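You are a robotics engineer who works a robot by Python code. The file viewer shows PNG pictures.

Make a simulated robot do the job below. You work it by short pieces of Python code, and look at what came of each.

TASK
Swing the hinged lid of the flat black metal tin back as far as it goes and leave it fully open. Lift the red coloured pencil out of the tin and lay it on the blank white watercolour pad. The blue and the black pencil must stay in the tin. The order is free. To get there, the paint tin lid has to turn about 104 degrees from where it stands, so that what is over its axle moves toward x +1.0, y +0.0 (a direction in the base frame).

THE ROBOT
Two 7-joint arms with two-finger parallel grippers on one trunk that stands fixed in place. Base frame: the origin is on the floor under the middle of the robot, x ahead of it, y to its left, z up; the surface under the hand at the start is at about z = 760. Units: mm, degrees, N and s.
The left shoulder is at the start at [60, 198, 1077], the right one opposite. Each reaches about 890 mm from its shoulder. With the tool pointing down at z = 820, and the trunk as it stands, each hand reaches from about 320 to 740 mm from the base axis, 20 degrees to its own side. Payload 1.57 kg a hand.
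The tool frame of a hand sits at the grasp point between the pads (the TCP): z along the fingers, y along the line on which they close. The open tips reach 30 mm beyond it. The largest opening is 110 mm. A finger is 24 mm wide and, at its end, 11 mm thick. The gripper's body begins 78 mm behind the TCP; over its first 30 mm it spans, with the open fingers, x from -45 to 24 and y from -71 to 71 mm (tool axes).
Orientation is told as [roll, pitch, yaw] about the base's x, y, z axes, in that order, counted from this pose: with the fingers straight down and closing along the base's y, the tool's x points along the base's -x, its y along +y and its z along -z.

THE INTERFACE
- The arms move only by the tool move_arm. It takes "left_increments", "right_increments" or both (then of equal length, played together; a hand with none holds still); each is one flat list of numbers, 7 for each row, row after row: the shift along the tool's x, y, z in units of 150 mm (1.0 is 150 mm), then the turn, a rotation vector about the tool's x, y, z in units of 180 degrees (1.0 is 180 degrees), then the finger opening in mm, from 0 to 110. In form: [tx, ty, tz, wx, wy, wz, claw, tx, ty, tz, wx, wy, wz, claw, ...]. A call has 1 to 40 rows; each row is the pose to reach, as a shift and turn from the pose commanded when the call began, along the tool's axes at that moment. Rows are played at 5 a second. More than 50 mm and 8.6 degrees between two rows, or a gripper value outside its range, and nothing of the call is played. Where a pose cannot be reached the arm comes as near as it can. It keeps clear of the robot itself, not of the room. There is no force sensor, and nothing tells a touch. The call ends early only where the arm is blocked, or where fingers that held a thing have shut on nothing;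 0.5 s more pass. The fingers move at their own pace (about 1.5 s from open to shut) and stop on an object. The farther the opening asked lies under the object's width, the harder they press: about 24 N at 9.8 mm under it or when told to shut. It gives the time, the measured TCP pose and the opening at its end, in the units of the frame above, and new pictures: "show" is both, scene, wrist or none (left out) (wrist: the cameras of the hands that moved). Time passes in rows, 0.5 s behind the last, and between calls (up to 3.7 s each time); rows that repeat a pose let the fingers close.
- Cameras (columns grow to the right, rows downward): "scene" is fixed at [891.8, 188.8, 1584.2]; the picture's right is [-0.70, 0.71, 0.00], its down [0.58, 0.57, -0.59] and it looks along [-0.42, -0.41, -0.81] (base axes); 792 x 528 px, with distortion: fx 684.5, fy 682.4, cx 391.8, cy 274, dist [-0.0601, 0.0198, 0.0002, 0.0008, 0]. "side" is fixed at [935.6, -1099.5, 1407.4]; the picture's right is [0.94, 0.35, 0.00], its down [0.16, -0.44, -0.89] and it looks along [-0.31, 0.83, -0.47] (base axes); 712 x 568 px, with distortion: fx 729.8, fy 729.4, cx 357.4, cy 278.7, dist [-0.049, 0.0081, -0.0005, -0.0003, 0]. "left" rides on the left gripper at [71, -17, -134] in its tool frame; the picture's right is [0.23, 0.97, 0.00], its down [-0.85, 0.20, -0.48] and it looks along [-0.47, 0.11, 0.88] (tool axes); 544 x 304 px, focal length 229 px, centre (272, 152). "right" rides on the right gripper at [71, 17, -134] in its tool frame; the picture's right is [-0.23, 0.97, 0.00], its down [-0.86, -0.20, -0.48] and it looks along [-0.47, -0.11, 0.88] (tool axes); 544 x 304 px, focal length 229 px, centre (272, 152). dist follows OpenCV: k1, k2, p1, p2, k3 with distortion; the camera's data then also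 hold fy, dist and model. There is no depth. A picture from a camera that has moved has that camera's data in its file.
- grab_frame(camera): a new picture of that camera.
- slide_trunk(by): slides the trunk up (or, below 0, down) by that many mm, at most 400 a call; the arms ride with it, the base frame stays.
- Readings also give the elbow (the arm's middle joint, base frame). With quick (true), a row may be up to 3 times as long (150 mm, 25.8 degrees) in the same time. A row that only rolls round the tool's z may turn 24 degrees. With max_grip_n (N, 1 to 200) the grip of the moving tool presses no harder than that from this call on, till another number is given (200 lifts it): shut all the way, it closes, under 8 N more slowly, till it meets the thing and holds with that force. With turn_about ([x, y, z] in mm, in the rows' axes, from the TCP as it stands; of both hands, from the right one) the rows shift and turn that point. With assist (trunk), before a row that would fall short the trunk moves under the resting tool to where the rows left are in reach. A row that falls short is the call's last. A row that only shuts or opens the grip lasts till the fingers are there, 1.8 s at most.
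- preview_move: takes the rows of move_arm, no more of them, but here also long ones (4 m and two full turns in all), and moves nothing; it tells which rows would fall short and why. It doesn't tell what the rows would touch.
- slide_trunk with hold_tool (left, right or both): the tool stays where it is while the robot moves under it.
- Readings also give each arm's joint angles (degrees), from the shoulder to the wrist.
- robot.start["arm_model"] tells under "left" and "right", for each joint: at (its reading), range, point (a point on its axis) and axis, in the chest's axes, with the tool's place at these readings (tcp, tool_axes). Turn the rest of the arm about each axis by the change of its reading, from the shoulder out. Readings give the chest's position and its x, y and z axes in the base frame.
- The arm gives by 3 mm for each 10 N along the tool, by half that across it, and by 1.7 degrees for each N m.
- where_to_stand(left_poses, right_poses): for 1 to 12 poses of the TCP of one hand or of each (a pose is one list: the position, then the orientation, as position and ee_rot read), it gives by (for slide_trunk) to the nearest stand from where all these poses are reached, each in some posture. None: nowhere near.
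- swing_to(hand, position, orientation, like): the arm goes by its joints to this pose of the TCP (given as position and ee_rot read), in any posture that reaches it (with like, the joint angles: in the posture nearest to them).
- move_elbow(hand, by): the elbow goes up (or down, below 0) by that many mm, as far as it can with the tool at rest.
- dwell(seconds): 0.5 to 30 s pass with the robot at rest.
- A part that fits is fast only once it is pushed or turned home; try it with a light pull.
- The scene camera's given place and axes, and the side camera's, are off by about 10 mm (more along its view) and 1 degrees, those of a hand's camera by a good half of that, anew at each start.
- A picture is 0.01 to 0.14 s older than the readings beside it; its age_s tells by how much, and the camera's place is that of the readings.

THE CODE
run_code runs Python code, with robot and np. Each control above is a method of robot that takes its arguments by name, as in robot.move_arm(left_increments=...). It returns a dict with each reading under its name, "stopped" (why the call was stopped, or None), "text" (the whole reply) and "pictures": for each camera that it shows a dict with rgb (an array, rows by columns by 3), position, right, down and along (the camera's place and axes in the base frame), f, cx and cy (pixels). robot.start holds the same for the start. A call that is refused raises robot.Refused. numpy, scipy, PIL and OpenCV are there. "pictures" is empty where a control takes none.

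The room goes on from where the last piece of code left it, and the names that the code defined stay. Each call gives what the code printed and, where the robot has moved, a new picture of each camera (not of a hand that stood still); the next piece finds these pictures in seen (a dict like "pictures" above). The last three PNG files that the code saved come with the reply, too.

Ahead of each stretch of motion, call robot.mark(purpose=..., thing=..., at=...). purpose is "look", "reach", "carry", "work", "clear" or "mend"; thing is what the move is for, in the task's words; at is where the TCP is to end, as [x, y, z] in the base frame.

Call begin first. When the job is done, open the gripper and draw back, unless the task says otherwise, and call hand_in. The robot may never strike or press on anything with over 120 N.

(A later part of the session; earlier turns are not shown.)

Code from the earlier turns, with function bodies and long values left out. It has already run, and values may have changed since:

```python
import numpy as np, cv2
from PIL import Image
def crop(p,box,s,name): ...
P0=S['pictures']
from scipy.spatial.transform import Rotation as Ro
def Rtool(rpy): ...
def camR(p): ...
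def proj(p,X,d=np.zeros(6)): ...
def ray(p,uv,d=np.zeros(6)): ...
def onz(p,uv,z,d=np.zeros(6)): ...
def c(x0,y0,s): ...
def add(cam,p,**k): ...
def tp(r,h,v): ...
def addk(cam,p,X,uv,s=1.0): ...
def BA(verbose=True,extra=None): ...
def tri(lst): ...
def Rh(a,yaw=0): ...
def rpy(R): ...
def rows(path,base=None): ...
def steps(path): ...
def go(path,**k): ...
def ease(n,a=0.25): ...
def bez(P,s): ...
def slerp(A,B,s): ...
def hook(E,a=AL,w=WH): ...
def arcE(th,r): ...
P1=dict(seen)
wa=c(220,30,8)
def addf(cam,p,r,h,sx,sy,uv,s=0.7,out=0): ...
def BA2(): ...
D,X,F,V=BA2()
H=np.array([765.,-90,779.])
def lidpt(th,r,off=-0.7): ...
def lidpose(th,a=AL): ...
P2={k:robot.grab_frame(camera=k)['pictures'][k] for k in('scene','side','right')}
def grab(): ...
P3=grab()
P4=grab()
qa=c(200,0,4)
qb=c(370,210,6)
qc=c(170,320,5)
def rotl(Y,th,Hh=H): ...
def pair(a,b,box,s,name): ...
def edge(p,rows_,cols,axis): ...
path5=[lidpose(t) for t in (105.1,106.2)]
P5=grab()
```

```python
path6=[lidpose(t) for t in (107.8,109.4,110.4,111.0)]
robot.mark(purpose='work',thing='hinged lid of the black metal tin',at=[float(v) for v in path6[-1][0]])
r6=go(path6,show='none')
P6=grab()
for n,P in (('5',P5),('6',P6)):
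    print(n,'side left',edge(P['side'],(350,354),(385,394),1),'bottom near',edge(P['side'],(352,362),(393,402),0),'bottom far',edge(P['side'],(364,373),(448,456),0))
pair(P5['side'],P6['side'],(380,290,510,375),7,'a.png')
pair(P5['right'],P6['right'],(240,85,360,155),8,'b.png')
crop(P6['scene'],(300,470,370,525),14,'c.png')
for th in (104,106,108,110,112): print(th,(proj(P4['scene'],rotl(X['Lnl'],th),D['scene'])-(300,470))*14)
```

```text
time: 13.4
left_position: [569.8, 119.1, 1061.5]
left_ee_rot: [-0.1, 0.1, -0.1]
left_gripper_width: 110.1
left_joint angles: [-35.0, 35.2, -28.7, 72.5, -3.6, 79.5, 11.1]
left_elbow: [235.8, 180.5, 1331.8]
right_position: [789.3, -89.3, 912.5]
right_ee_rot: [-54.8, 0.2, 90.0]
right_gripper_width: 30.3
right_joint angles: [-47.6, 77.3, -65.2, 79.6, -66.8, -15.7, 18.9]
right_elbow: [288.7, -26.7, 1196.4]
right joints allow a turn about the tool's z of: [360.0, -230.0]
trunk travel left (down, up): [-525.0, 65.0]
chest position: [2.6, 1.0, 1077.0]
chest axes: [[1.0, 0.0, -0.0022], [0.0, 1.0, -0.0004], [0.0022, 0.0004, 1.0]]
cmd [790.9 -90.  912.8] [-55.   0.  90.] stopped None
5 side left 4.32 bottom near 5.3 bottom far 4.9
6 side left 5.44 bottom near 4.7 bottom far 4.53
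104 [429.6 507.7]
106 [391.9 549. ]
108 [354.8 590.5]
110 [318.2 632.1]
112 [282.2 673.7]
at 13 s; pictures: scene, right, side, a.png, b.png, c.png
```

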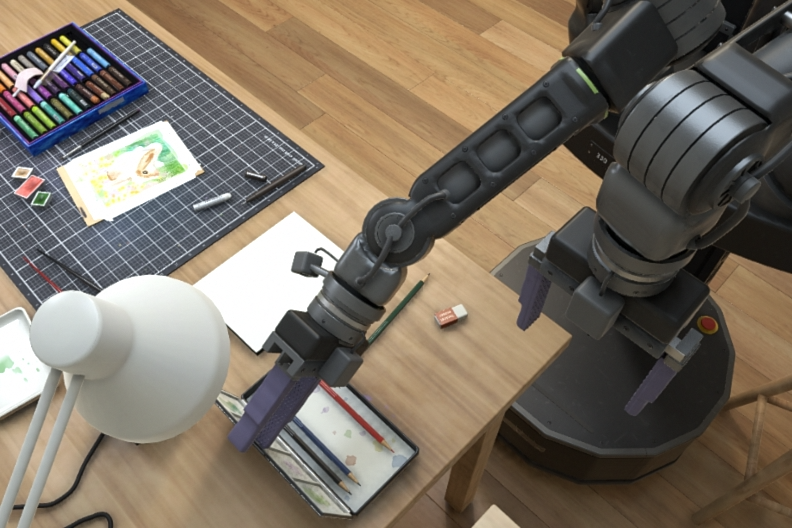

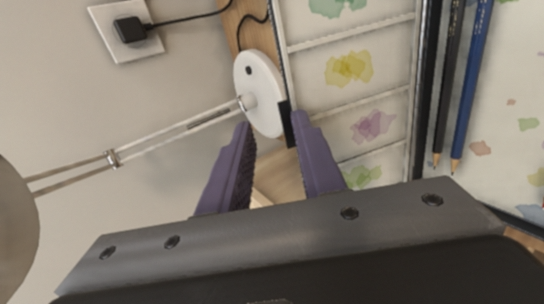

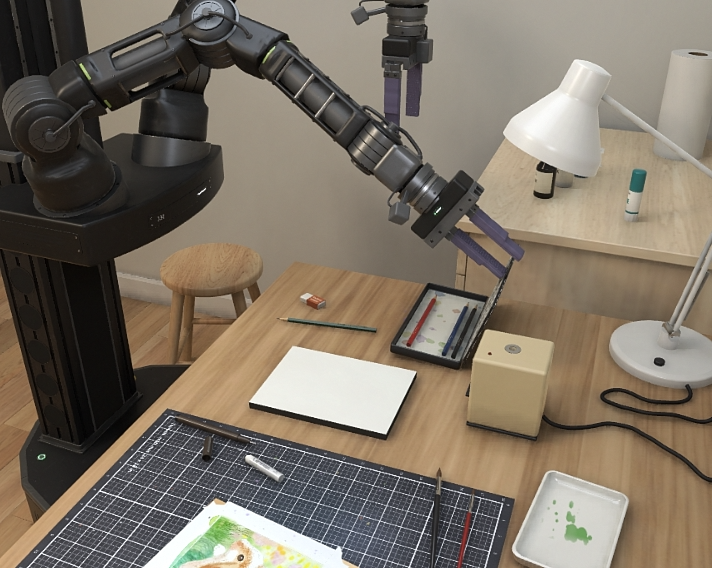

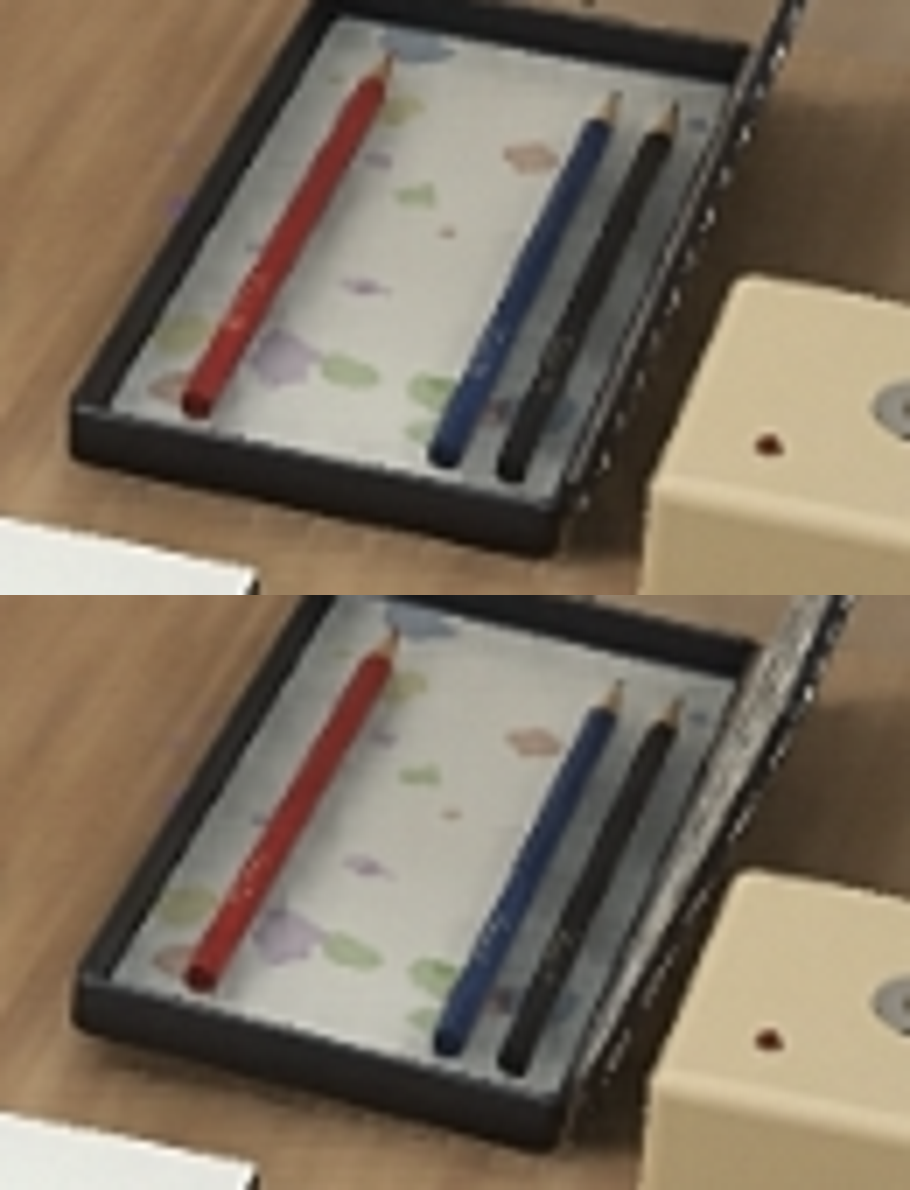

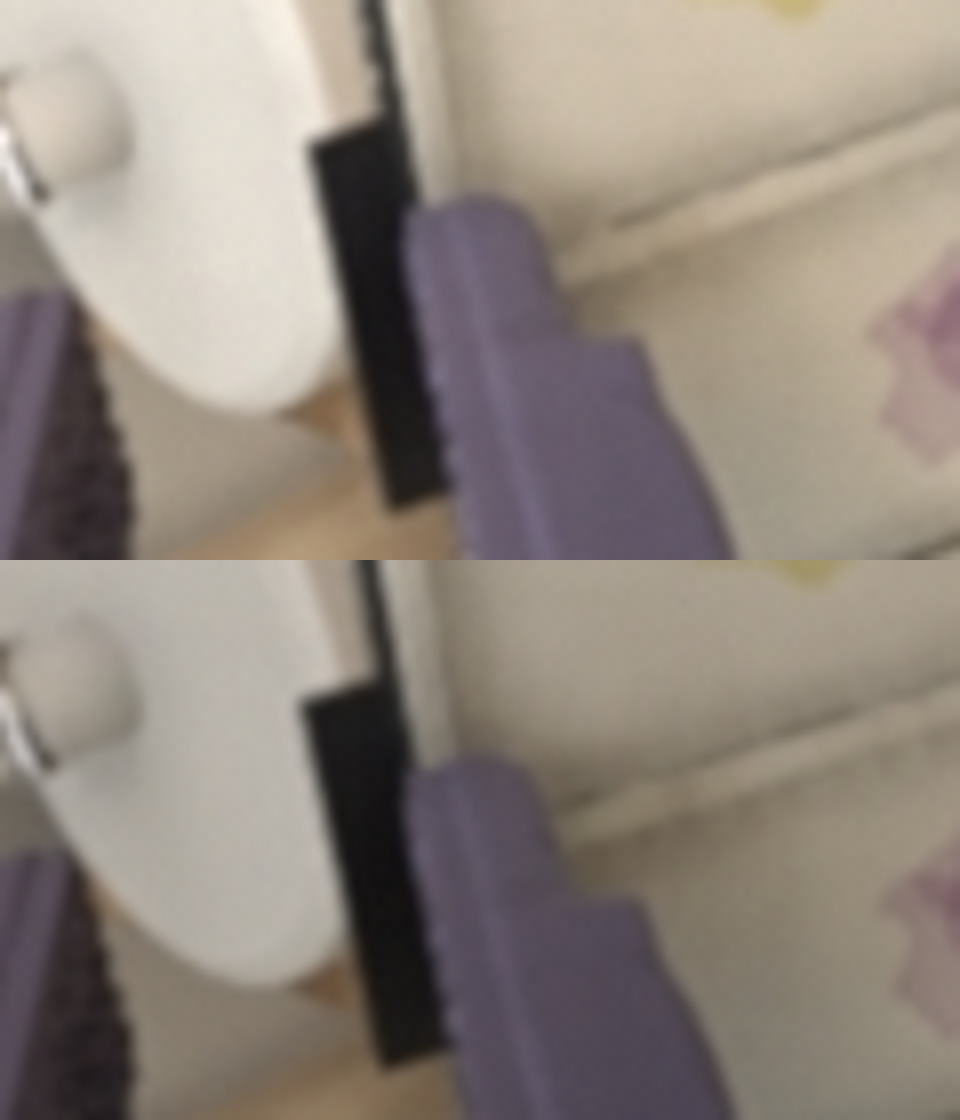

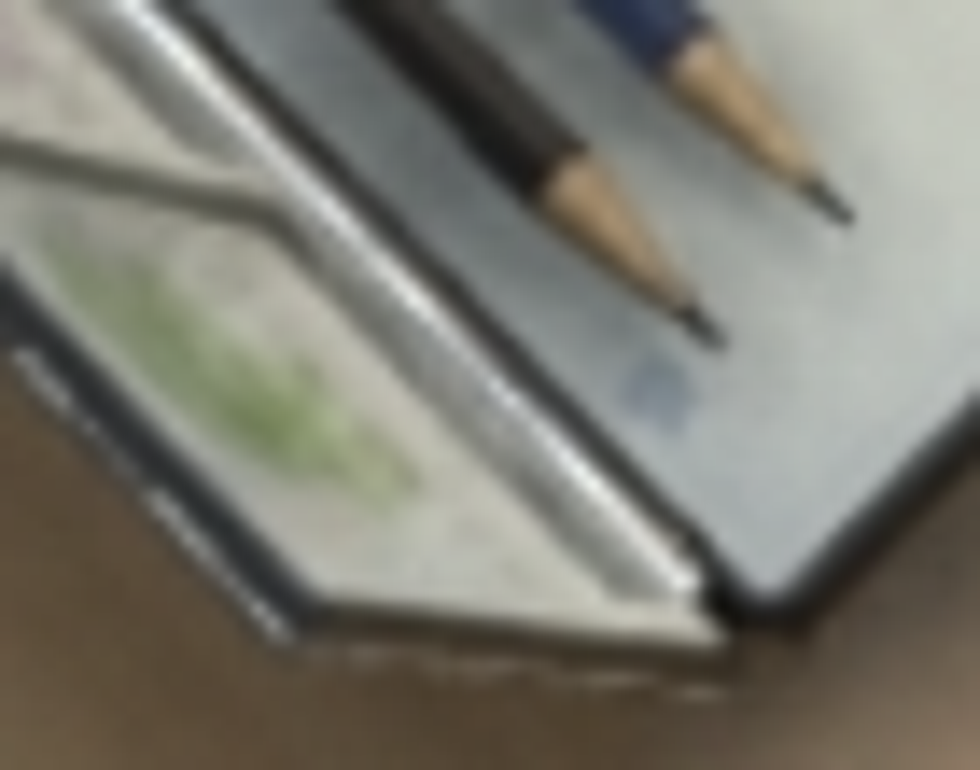

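```python
lc0=np.array([848,-124,1080.]); lax=np.array([886.5,-104.2,1200])-lc0; lax/=np.linalg.norm(lax)
u=np.cross(lax,[0,1,0]); u/=np.linalg.norm(u); v=np.cross(lax,u)
LAMP=np.array([lc0+h*lax+r*(np.cos(a)*u+np.sin(a)*v) for h,r in((0,78),(20,76),(50,55),(75,35),(125,30)) for a in np.linspace(0,6.28,60)])
def lampclear(p,R):
    pts=[(p+R@np.array(q),r) for q,r in [((0,0,-243),48),((0,0,-200),48),((0,0,-160),45),((71,17,-150),28)]+[((x,y,z),3) for x in(-24,24) for y in(-65,65) for z in(-78,-125)]]
    return min(np.linalg.norm(LAMP-q,axis=1).min()-r for q,r in pts)
path7a=[lidpose(t) for t in (110.1,108.7,107.2,105.4,102.5)]
pg=np.array([678.,-96,822.]); WG=14.
ss=np.array([.055,.13,.22,.32,.43,.54,.65,.75,.84,.91,.965,1.0])
aa=np.array([53,49,43,36,28.5,21,14,8,3.5,1,0,0])
path7b=[(bez([path7a[-1][0],[715,-92,928],[678,-96,885],pg],s),Rh(a),float(np.interp(s,[0,.22,.65,1],[30,30,WG,WG]))) for s,a in zip(ss,aa)]
path7=path7a+path7b
for p,R,w in path7: print(p,round(w,1),'upper tip',p+R@np.array([0,-w/2,30]),'lamp',round(lampclear(p,R)))
print(steps(path7)); print(robot.preview_move(right_increments=rows(path7+[(np.array([678.,-96,793]),Rh(0),WG)]))['text'])
im=P6['side']['rgb'].copy()
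for q in proj(P6['side'],LAMP,D['side']): cv2.circle(im,(int(q[0]),int(q[1])),0,(255,0,0))
crop(im,(480,40,712,220),4,'a.png')
```

```text
[789.3 -90.  913.4] 30.0 upper tip [822.4 -90.  908.5] lamp 78
[786.6 -90.  914.3] 30.0 upper tip [819.8 -90.  909.4] lamp 79
[783.8 -90.  915.2] 30.0 upper tip [817.  -90.  910.3] lamp 80
[780.4 -90.  916.2] 30.0 upper tip [813.6 -90.  911.3] lamp 81
[774.9 -90.  917.5] 30.0 upper tip [808.  -90.  912.6] lamp 83
[765.2 -90.3 918.8] 30.0 upper tip [798.2 -90.3 912.7] lamp 84
[752.7 -90.9 919. ] 30.0 upper tip [785.2 -90.9 910.6] lamp 86
[738.8 -91.5 917. ] 30.0 upper tip [770.2 -91.5 905.3] lamp 85
[724.9 -92.3 912.3] 26.3 upper tip [753.1 -92.3 895.7] lamp 83
[711.4 -93.2 904. ] 22.2 upper tip [735.5 -93.2 883. ] lamp 84
[700.1 -94.  893. ] 18.1 upper tip [719.3 -94.  868.2] lamp 87
[691.  -94.8 879.4] 14.0 upper tip [705.  -94.8 851.9] lamp 87
[684.7 -95.3 865. ] 14.0 upper tip [695.8 -95.3 836.2] lamp 76
[680.8 -95.7 850.6] 14.0 upper tip [689.6 -95.7 821.1] lamp 62
[678.9 -95.9 838.5] 14.0 upper tip [686.4 -95.9 808.6] lamp 55
[678.1 -96.  828.5] 14.0 upper tip [685.1 -96.  798.5] lamp 54
[678. -96. 822.] 14.0 upper tip [685. -96. 792.] lamp 56
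(np.float64(16.409126840139653), np.float64(7.500000000000003))
every row is in reach
at 13 s; pictures: scene, side, a.png
```

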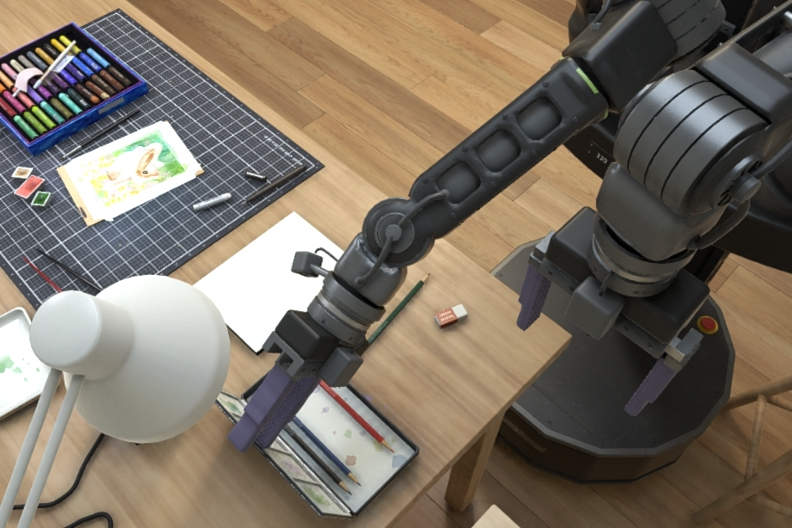

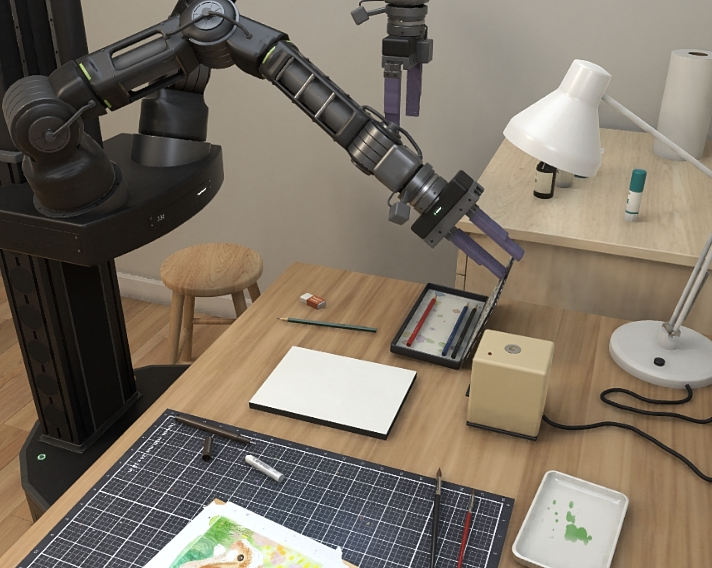

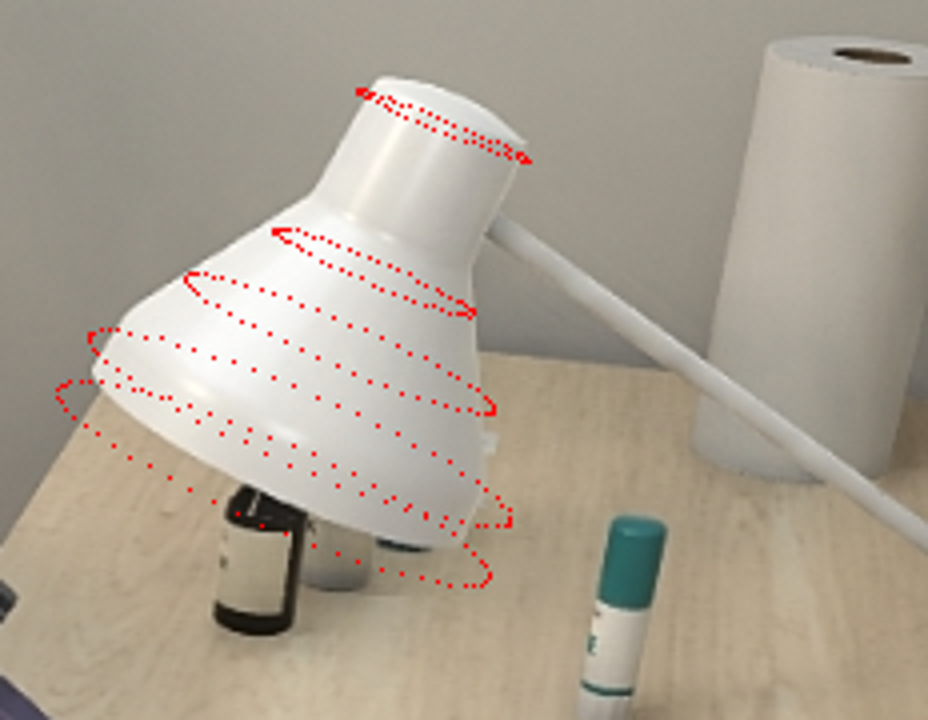

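```python
robot.mark(purpose='reach',thing='red coloured pencil',at=[float(v) for v in pg])
r7=go(path7,show='none')
P7=grab()
for n,P in (('5',P5),('7',P7)):
    print(n,'side left',edge(P['side'],(350,354),(385,394),1),'bottom near',edge(P['side'],(352,362),(393,402),0),'bottom far',edge(P['side'],(364,373),(448,456),0))
crop(P7['right'],(170,0,370,210),5,'a.png')
crop(P7['side'],(380,270,510,375),9,'b.png')
crop(P7['scene'],(200,330,430,528),5,'c.png')
```

```text
time: 17.3
left_position: [569.8, 119.0, 1061.6]
left_ee_rot: [-0.1, 0.1, -0.1]
left_gripper_width: 110.1
left_joint angles: [-35.1, 35.1, -28.8, 72.5, -3.6, 79.5, 11.1]
left_elbow: [235.8, 180.5, 1331.8]
right_position: [676.9, -95.8, 822.7]
right_ee_rot: [-0.1, 0.0, 89.9]
right_gripper_width: 13.6
right_joint angles: [-30.8, 86.7, -71.8, 44.9, -125.5, -75.9, 82.2]
right_elbow: [340.1, -79.1, 1125.5]
right joints allow a turn about the tool's z of: [90.0, -260.0]
trunk travel left (down, up): [-525.0, 65.0]
chest position: [2.9, 0.9, 1077.0]
chest axes: [[1.0, 0.0, -0.0025], [0.0, 1.0, -0.0003], [0.0025, 0.0003, 1.0]]
cmd [678. -96. 822.] [ 0.  0. 90.] stopped None
5 side left 4.32 bottom near 5.3 bottom far 4.9
7 side left 4.42 bottom near 5.23 bottom far 4.89
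at 17 s; pictures: scene, right, side, a.png, b.png, c.png
```

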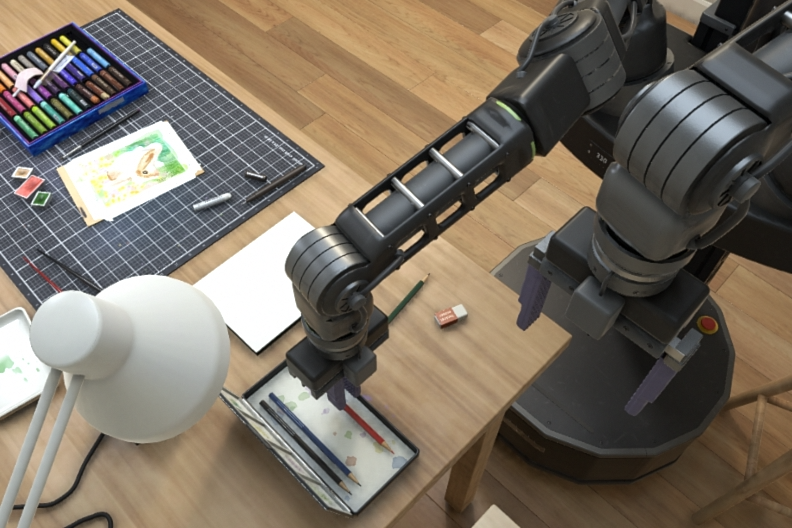

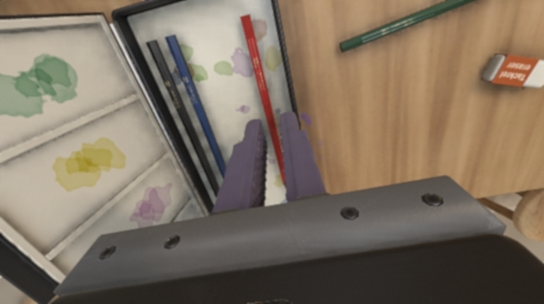

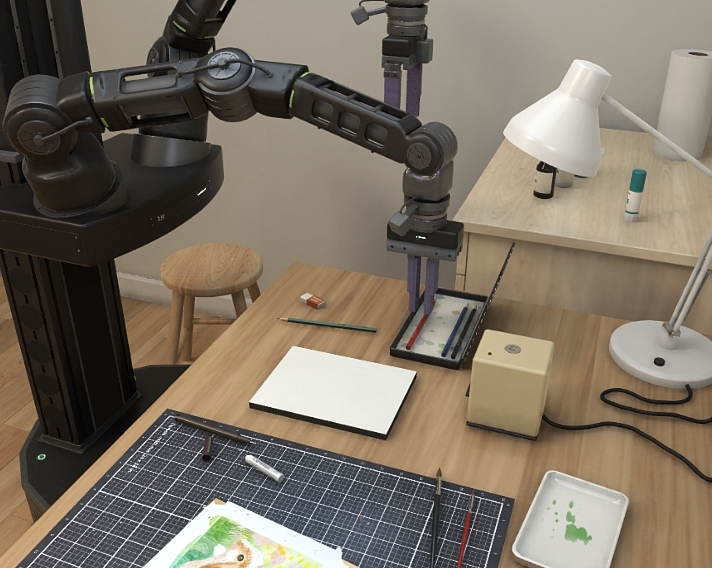

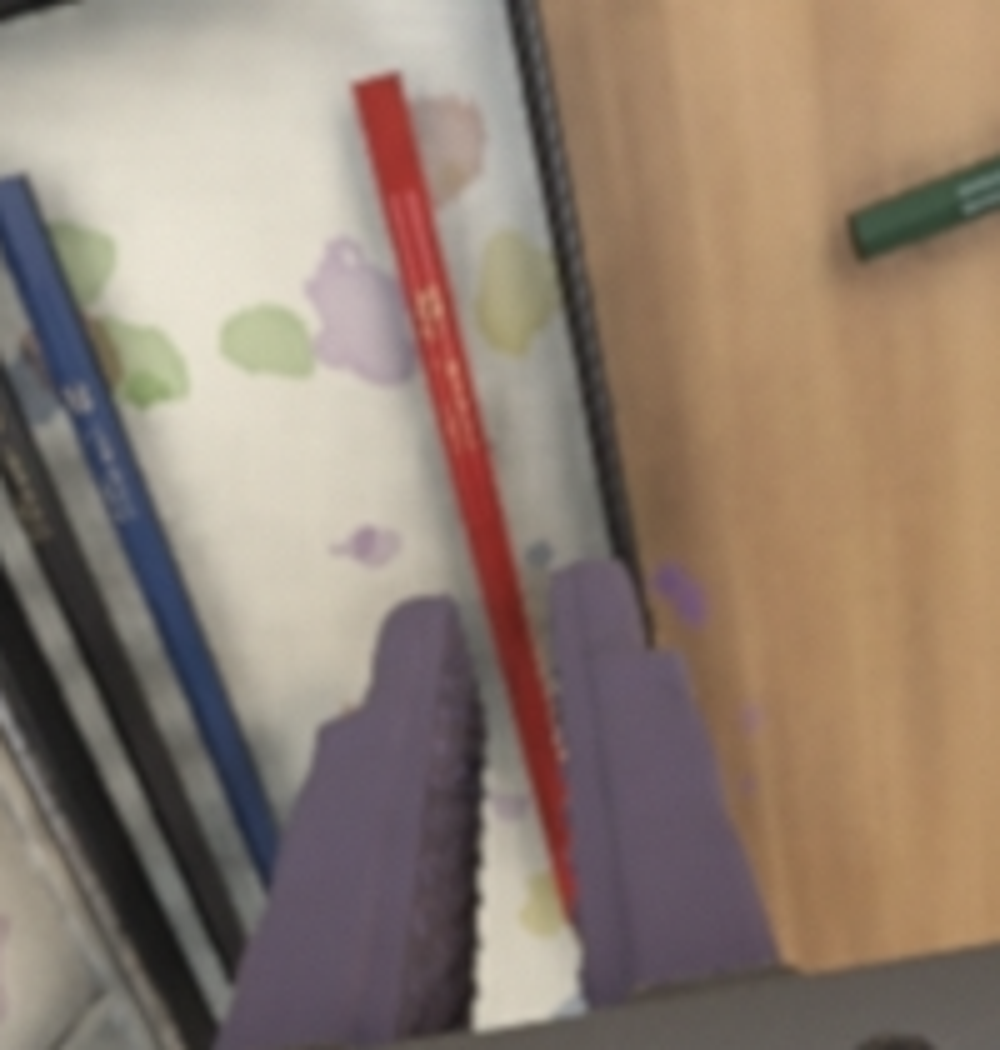

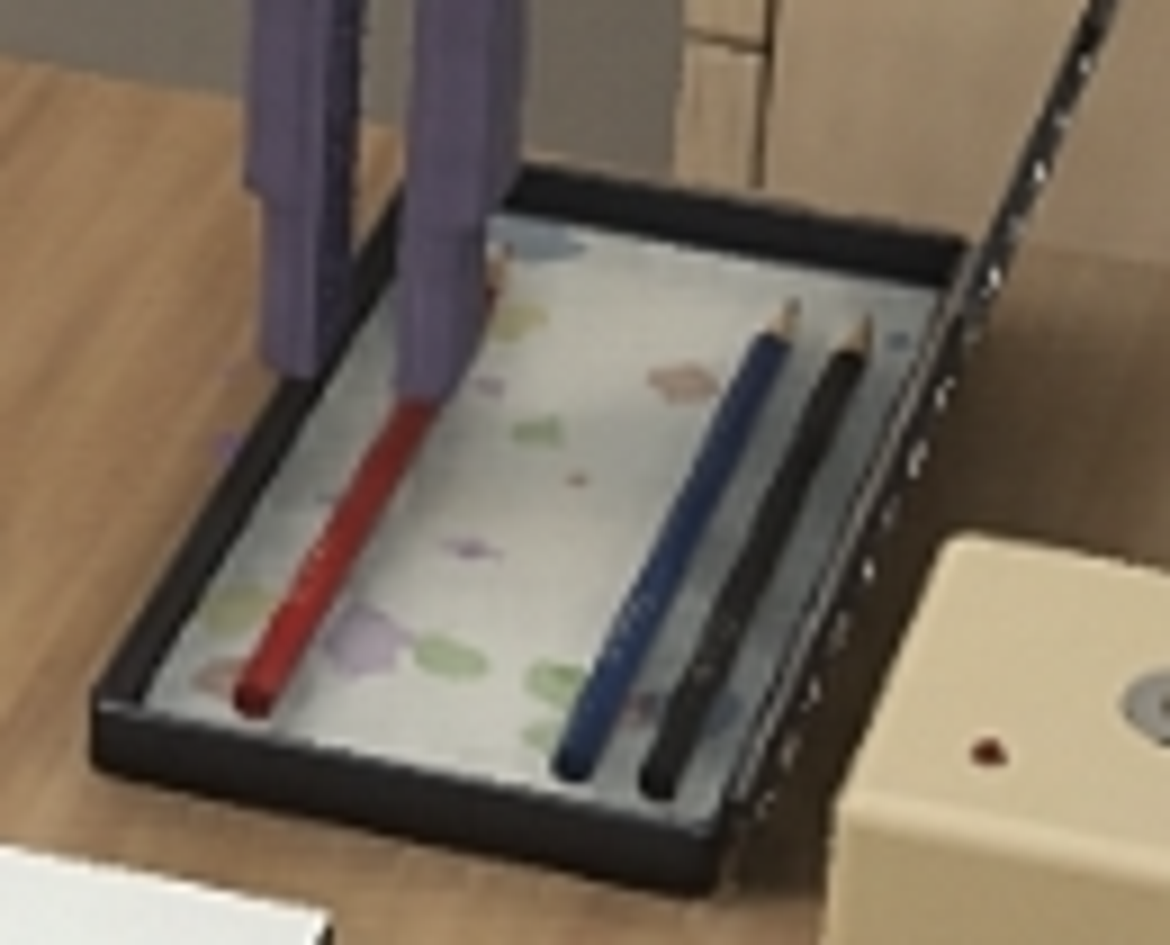

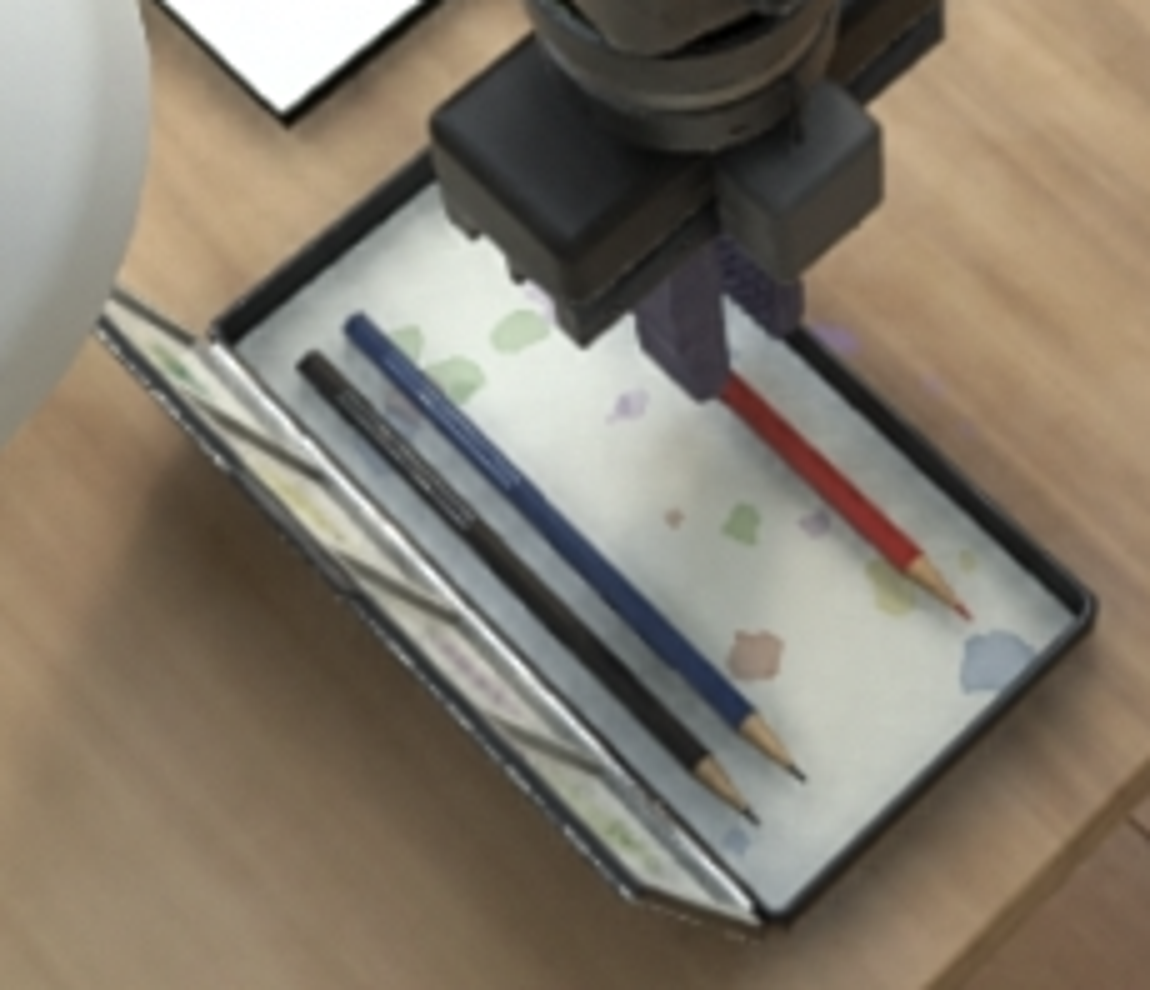

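```python
ya=c(170,0,5); yb=c(380,270,9); yc=c(200,330,5)
add('right',P7['right'],s1=ya(373,544),s2=ya(267,341),s3=ya(540,553),s4=ya(511,804),Rend=ya(378,88),Bend=ya(5,192),stain=ya(682,595))
add('side',P7['side'],s1=yb(468,548),s2=yb(450,657),s4=yb(487,385),s5=yb(576,479),s6=yb(683,382),Rend=yb(254,700),Bend=yb(573,765))
add('scene',P7['scene'],s1=yc(631,405),s2=yc(521,331),s4=yc(816,521),s5=yc(673,517),s6=yc(756,654),Rtip=yc(972,619),Bend=yc(354,320),stain=yc(833,338))
add('scene',P4['scene'],s3=qc(882,402))
add('right',P4['right'],s1=qa(1321,208),s4=qa(1317,542),s5=qa(1173,387),s6=qa(1066,565),Rtip=qa(1301,779))
add('right',P3['right'],stain=(200+710/5,553/5))
add('right',P2['right'],Tr=wa(526,605),Tl=wa(600,1003))
addf('side',P7['side'],r7,'right',1,1,yb(319,379),.6); addf('side',P7['side'],r7,'right',1,-1,yb(394,396),.6)
addf('right',P7['right'],r7,'right',1,-1,ya(455,597),1); addf('right',P7['right'],r7,'right',1,1,ya(551,572),1)
D,X,F,V=BA2()
print()
d7=D['right']+V[id(P7['right'])]
zc=(X['Rend'][2]+X['Rtip'][2])/2
for uv in [(354,86),(400,73),(461,510),(500,500),(528,770),(560,762)]: print('pencil edge',onz(P7['right'],ya(*uv),zc,d7))
for uv in [(560,280),(610,540)]: print('wall top inner',onz(P7['right'],ya(*uv),778,d7))
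print('cam in tool', (P7['right']['position']-np.array(r7['right_position']))@Rtool(r7['right_ee_rot']), V[id(P7['right'])])
```

```text
cost 78.23122215246858 151 F [-0.2  1.  -1.4] [0.2 0.2 0.8] Q [array([ 0. , -0.1, -0. ]), array([-0. ,  0.3,  0.4]), array([ 0.1, -0. , -0.1]), array([-0.6,  0.3, -0.3])]
scene [-0.01, 9.14, -6.94, -1.14, 0.37, -0.66]
side [0.84, 1.08, 7.8, -0.58, 0.19, -0.14]
left [1.36, 2.26, 14.95, -0.53, 0.01, 0.15]
right [-1.41, 1.14, 2.21, -0.64, 0.13, -0.11]
Bend [ 735.  -172.8  768.4] [0.6 0.6 1. ]
Bfr [ 712.4 -383.1  760.4] [0.9 1.1 1.1]
Bnr [ 512.3 -386.7  760.3] [0.9 0.9 1.1]
Lfl [764.5  17.9 780.9] [0.7 0.7 0.8]
Lfr [ 765.5 -195.6  780.9] [0.7 0.8 0.8]
Lnl [653.7  18.  780.9] [0.6 0.6 0.8]
Lnr [ 653.7 -196.8  780.9] [0.7 0.7 0.8]
Pfl [ 709.7 -232.9  770.8] [0.7 0.7 0.9]
Pfr [ 712.4 -383.2  770.8] [0.9 1.1 0.9]
Pnl [ 509.9 -236.8  770.9] [0.8 0.8 0.9]
Pnr [ 512.3 -386.7  770.8] [0.9 0.9 0.9]
Rend [ 678.4 -172.8  767.4] [0.6 0.6 1.2]
Rtip [678.3  -4.3 768.6] [0.6 0.7 1.1]
Tl [645.7 -69.7 779.6] [0.6 0.5 0.7]
Tr [ 645.6 -109.5  779.4] [0.6 0.5 0.7]
end [ 613.8 -137.4  765.6] [1.  0.8 1.2]
s1 [ 698.8 -107.7  764.2] [0.6 0.6 1. ]
s2 [ 705.4 -143.5  764.3] [0.6 0.6 1. ]
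s3 [670.8 -99.9 764.7] [0.6 0.6 1.3]
s4 [687.2 -51.3 764.5] [0.5 0.6 1. ]
s5 [711.4 -77.3 764.3] [0.6 0.6 1. ]
s6 [721.5 -36.8 764.4] [0.6 0.7 1. ]
stain [648.  -85.4 760.9] [0.6 0.6 1. ]
tc [381.2  49.5 760.3] [1.1 1.  1. ]
tip [ 444.8 -161.4  763.7] [0.8 0.8 1.2]
res side end [ 0.3 -0.8]
res right Lfr [0.1 0.9]
scene [ 0.1 -0.1];scene [-0.  -0.3];scene [ 0.3 -0.1];scene [-0.1  0.1];scene [-0.1 -0.2];scene [-0.   0.2];side [ 0.3 -0.6];side [-0.6  0.1];side [-0.1 -0.1];side [-0.5  0.2];left [ 0.6 -0.5];left [-0.5 -0.3];left [-0.3 -0.4];left [-0.3  2.3];right [1.2 0.6];right [ 0.3 -1.1];right [-0.9  0.6];right [-0.4 -0. ];right [ 0.6 -0.2];right [-0.1 -0.6];right [-0.2  1.3];side [ 0.  -0.2];side [0.1 0.1];side [ 0.2 -0.1];scene [-0.1  0. ];scene [ 0.1 -0. ];side [-0.4 -0.3];side [ 0.5 -0.4];right [-1.4 -0.6];right [-0.2 -0.1];
pencil edge [ 681.6 -173.8  768. ]
pencil edge [ 674.8 -173.8  768. ]
pencil edge [ 682.  -111.4  768. ]
pencil edge [ 675.3 -111.6  768. ]
pencil edge [682.1 -60.2 768. ]
pencil edge [675.8 -60.5 768. ]
wall top inner [ 658.7 -143.6  778. ]
wall top inner [ 658.9 -104.1  778. ]
cam in tool [  70.3   17.3 -133.2] [ 0.1 -0.5 -0.6  0.   0.   0. ]
at 17 s; pictures: none, as the robot has not moved
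```

```python
g=np.array([680.6,-95.5,793.6])
path8=[(bez([pg,[680.8,-95.5,815],[680.6,-95.5,806],g],s),Rh(0),WG) for s in ease(5)]
robot.mark(purpose='reach',thing='red coloured pencil',at=[float(v) for v in g])
r8=go(path8+[(g,Rh(0),0.)],show='none',max_grip_n=14)
P8=grab()
crop(P8['right'],(170,0,370,210),5,'a.png')
crop(P8['side'],(380,290,470,375),11,'b.png')
```

```text
time: 19.7
left_position: [569.9, 118.9, 1061.5]
left_ee_rot: [-0.1, 0.1, -0.1]
left_gripper_width: 110.1
left_joint angles: [-35.1, 35.1, -28.8, 72.5, -3.6, 79.5, 11.1]
left_elbow: [235.8, 180.5, 1331.8]
right_position: [681.1, -96.4, 794.1]
right_ee_rot: [0.2, 0.0, 90.0]
right_gripper_width: 6.8
right_joint angles: [-27.7, 89.9, -71.3, 40.4, -125.0, -75.0, 83.8]
right_elbow: [348.5, -87.3, 1106.3]
right joints allow a turn about the tool's z of: [90.0, -260.0]
trunk travel left (down, up): [-525.0, 65.0]
chest position: [3.0, 0.8, 1077.0]
chest axes: [[1.0, 0.0, -0.0026], [0.0, 1.0, -0.0002], [0.0026, 0.0002, 1.0]]
cmd [680.6 -95.5 793.6] [ 0.  0. 90.] stopped None
at 20 s; pictures: scene, right, side, a.png, b.png
```

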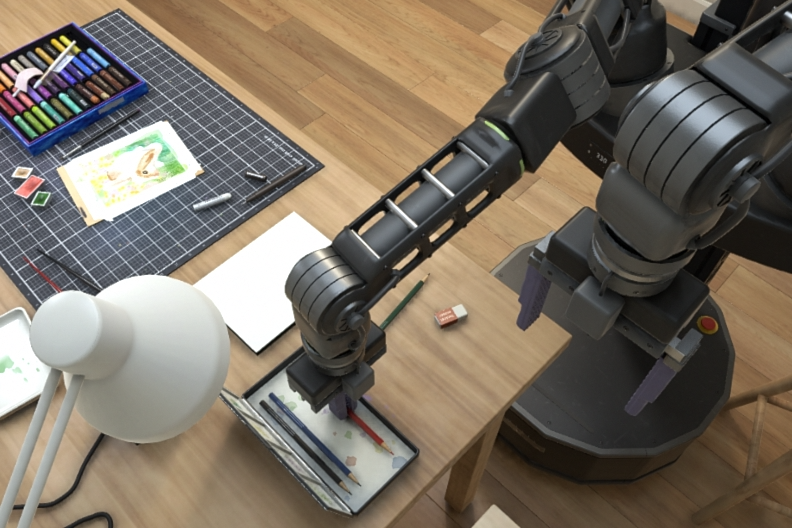

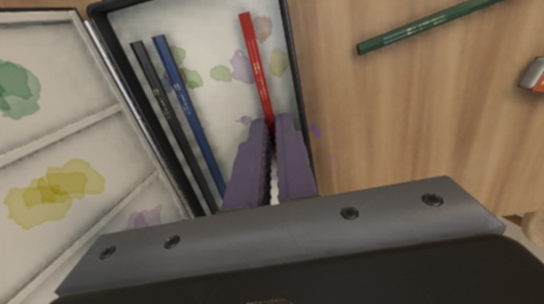

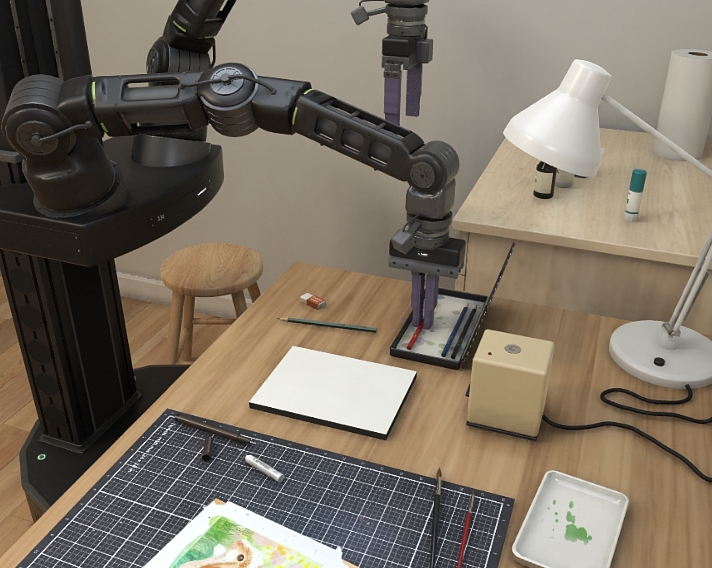

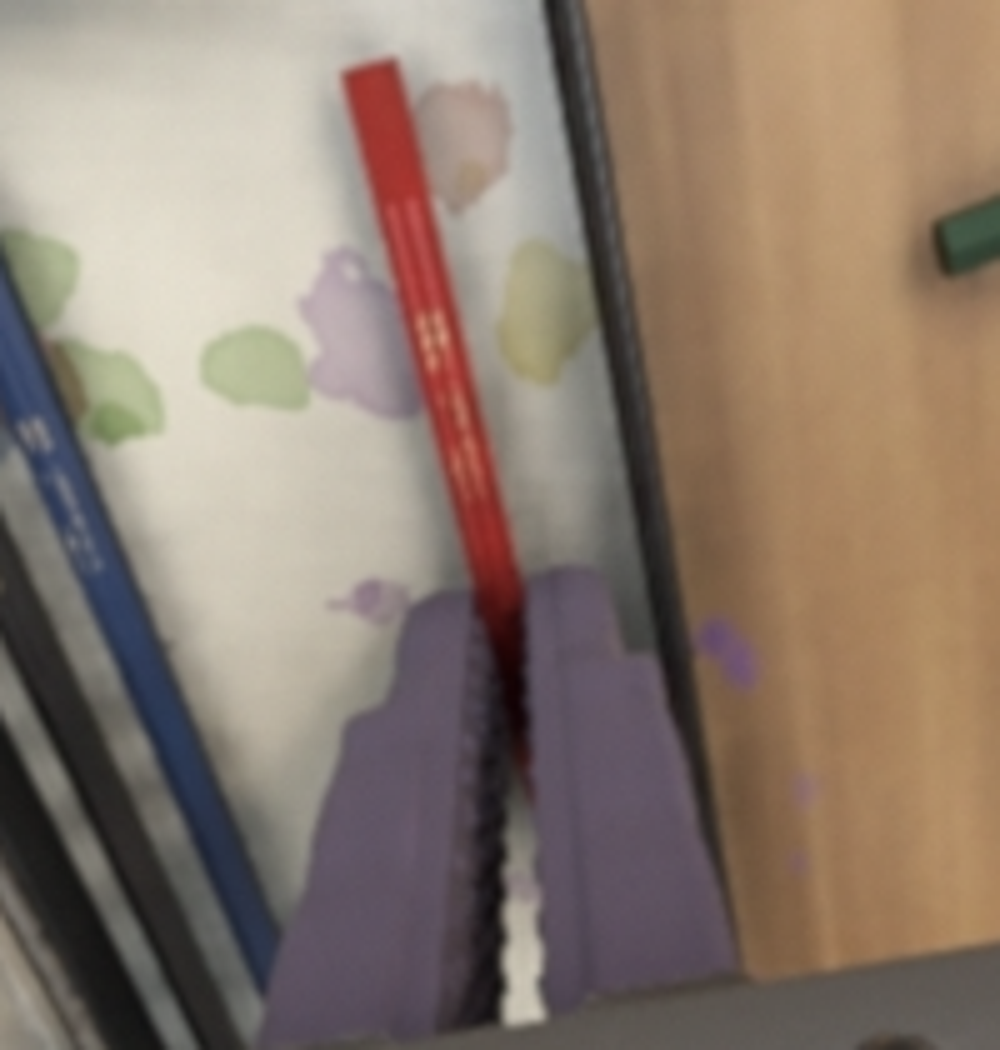

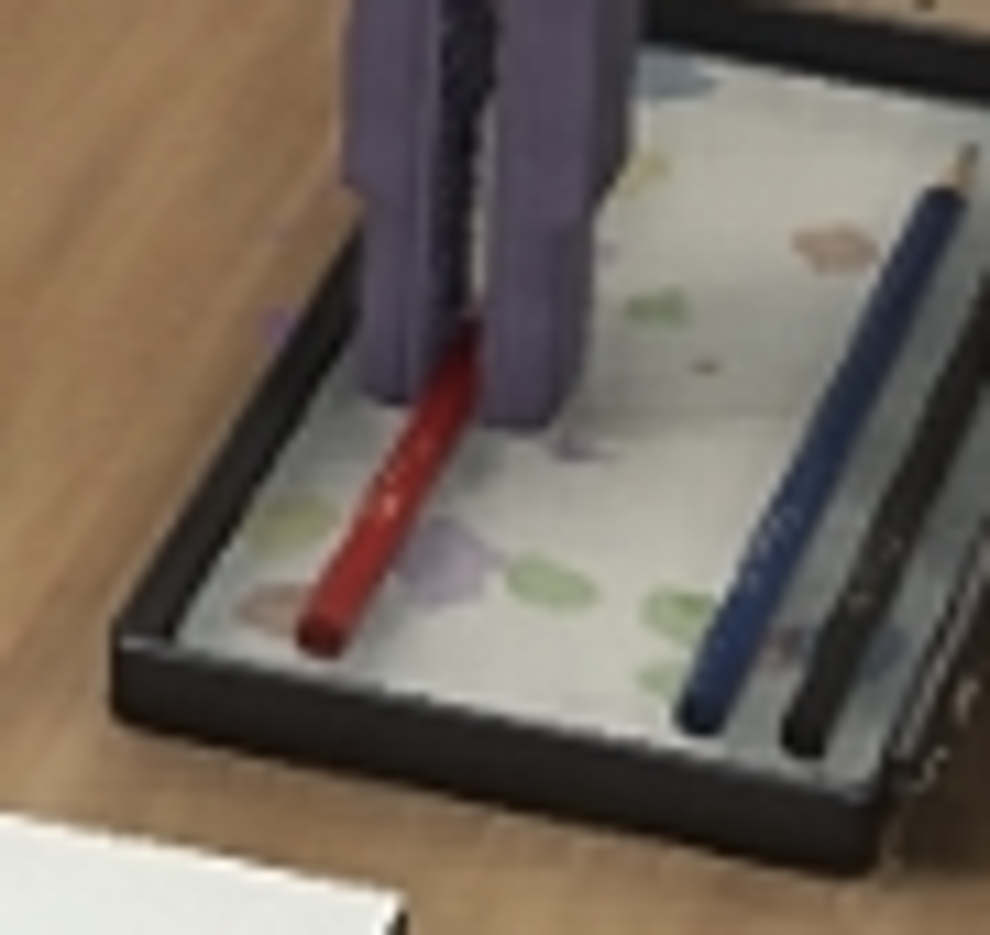

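```python
pc=np.mean([X[k] for k in('Pnr','Pnl','Pfl','Pfr')],axis=0)
pl=np.array([pc[0]-6.5,pc[1],800.3])
N=20; s9=ease(N,0.3)
ctrl=[g,g+[0,0,45],g+[0,0,85],pl+[0,0,80],pl+[0,0,40],pl]
pts=[bez(ctrl,s) for s in s9]
yaw=np.r_[np.zeros(4),-89*ease(14,0.2),[-89,-89]]
path9=[(p,Rh(0,y),0.) for p,y in zip(pts,yaw)]
for (p,R,w),y in zip(path9,yaw): print(p,round(y),round(lampclear(p,R)),end=' | ')
print(steps(path9))
t=robot.preview_move(right_increments=rows(path9))['text']; print(t)
if t.startswith('every row') and min(lampclear(p,R) for p,R,w in path9)>35:
    robot.mark(purpose='carry',thing='red coloured pencil',at=[float(v) for v in pl])
    r9=go(path9,show='none')
    P9=grab()
    crop(P9['right'],(170,0,370,210),5,'a.png')
    crop(P9['side'],(240,325,430,445),6,'b.png')
```

```text
[680.6 -95.5 794.9] 0 66 | [680.6 -95.5 798.9] 0 64 | [680.5 -95.8 805.5] 0 60 | [680.  -97.1 814.3] 0 57 | [ 678.6 -101.1  825. ] -1 54 | [ 675.3 -110.4  836.6] -6 53 | [ 669.6 -126.5  847.1] -13 57 | [ 661.9 -148.3  854.9] -21 66 | [ 652.6 -174.4  859.9] -29 80 | [ 642.6 -202.7  861.8] -37 99 | [ 632.6 -231.   860.6] -44 119 | [ 623.3 -257.1  856.3] -52 140 | [ 615.6 -278.9  849.2] -60 158 | [ 609.9 -295.   839.5] -68 173 | [ 606.6 -304.3  828.8] -76 182 | [ 605.2 -308.3  819. ] -83 187 | [ 604.7 -309.6  811. ] -88 190 | [ 604.6 -309.8  805.1] -89 192 | [ 604.6 -309.9  801.5] -89 193 | [ 604.6 -309.9  800.3] -89 193 | (np.float64(30.109685223467373), np.float64(7.946428571428582))
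every row is in reach
time: 24.5
left_position: [569.7, 117.9, 1061.6]
left_ee_rot: [0.0, 0.1, -0.1]
left_gripper_width: 110.1
left_joint angles: [-35.1, 35.2, -28.7, 72.6, -3.6, 79.4, 11.1]
left_elbow: [235.8, 180.5, 1331.8]
right_position: [603.6, -309.7, 801.1]
right_ee_rot: [-0.1, 0.2, 1.2]
right_gripper_width: 6.8
right_joint angles: [-26.3, 80.1, -79.1, 75.0, -117.2, -67.9, 135.8]
right_elbow: [349.7, -118.1, 1158.4]
right joints allow a turn about the tool's z of: [40.0, -330.0]
trunk travel left (down, up): [-525.0, 65.0]
chest position: [2.6, -0.2, 1078.9]
chest axes: [[1.0, 0.0, -0.0024], [0.0, 1.0, 0.0002], [0.0024, -0.0002, 1.0]]
cmd [ 604.6 -309.9  800.3] [0. 0. 1.] stopped None
at 25 s; pictures: scene, right, side, a.png, b.png
```

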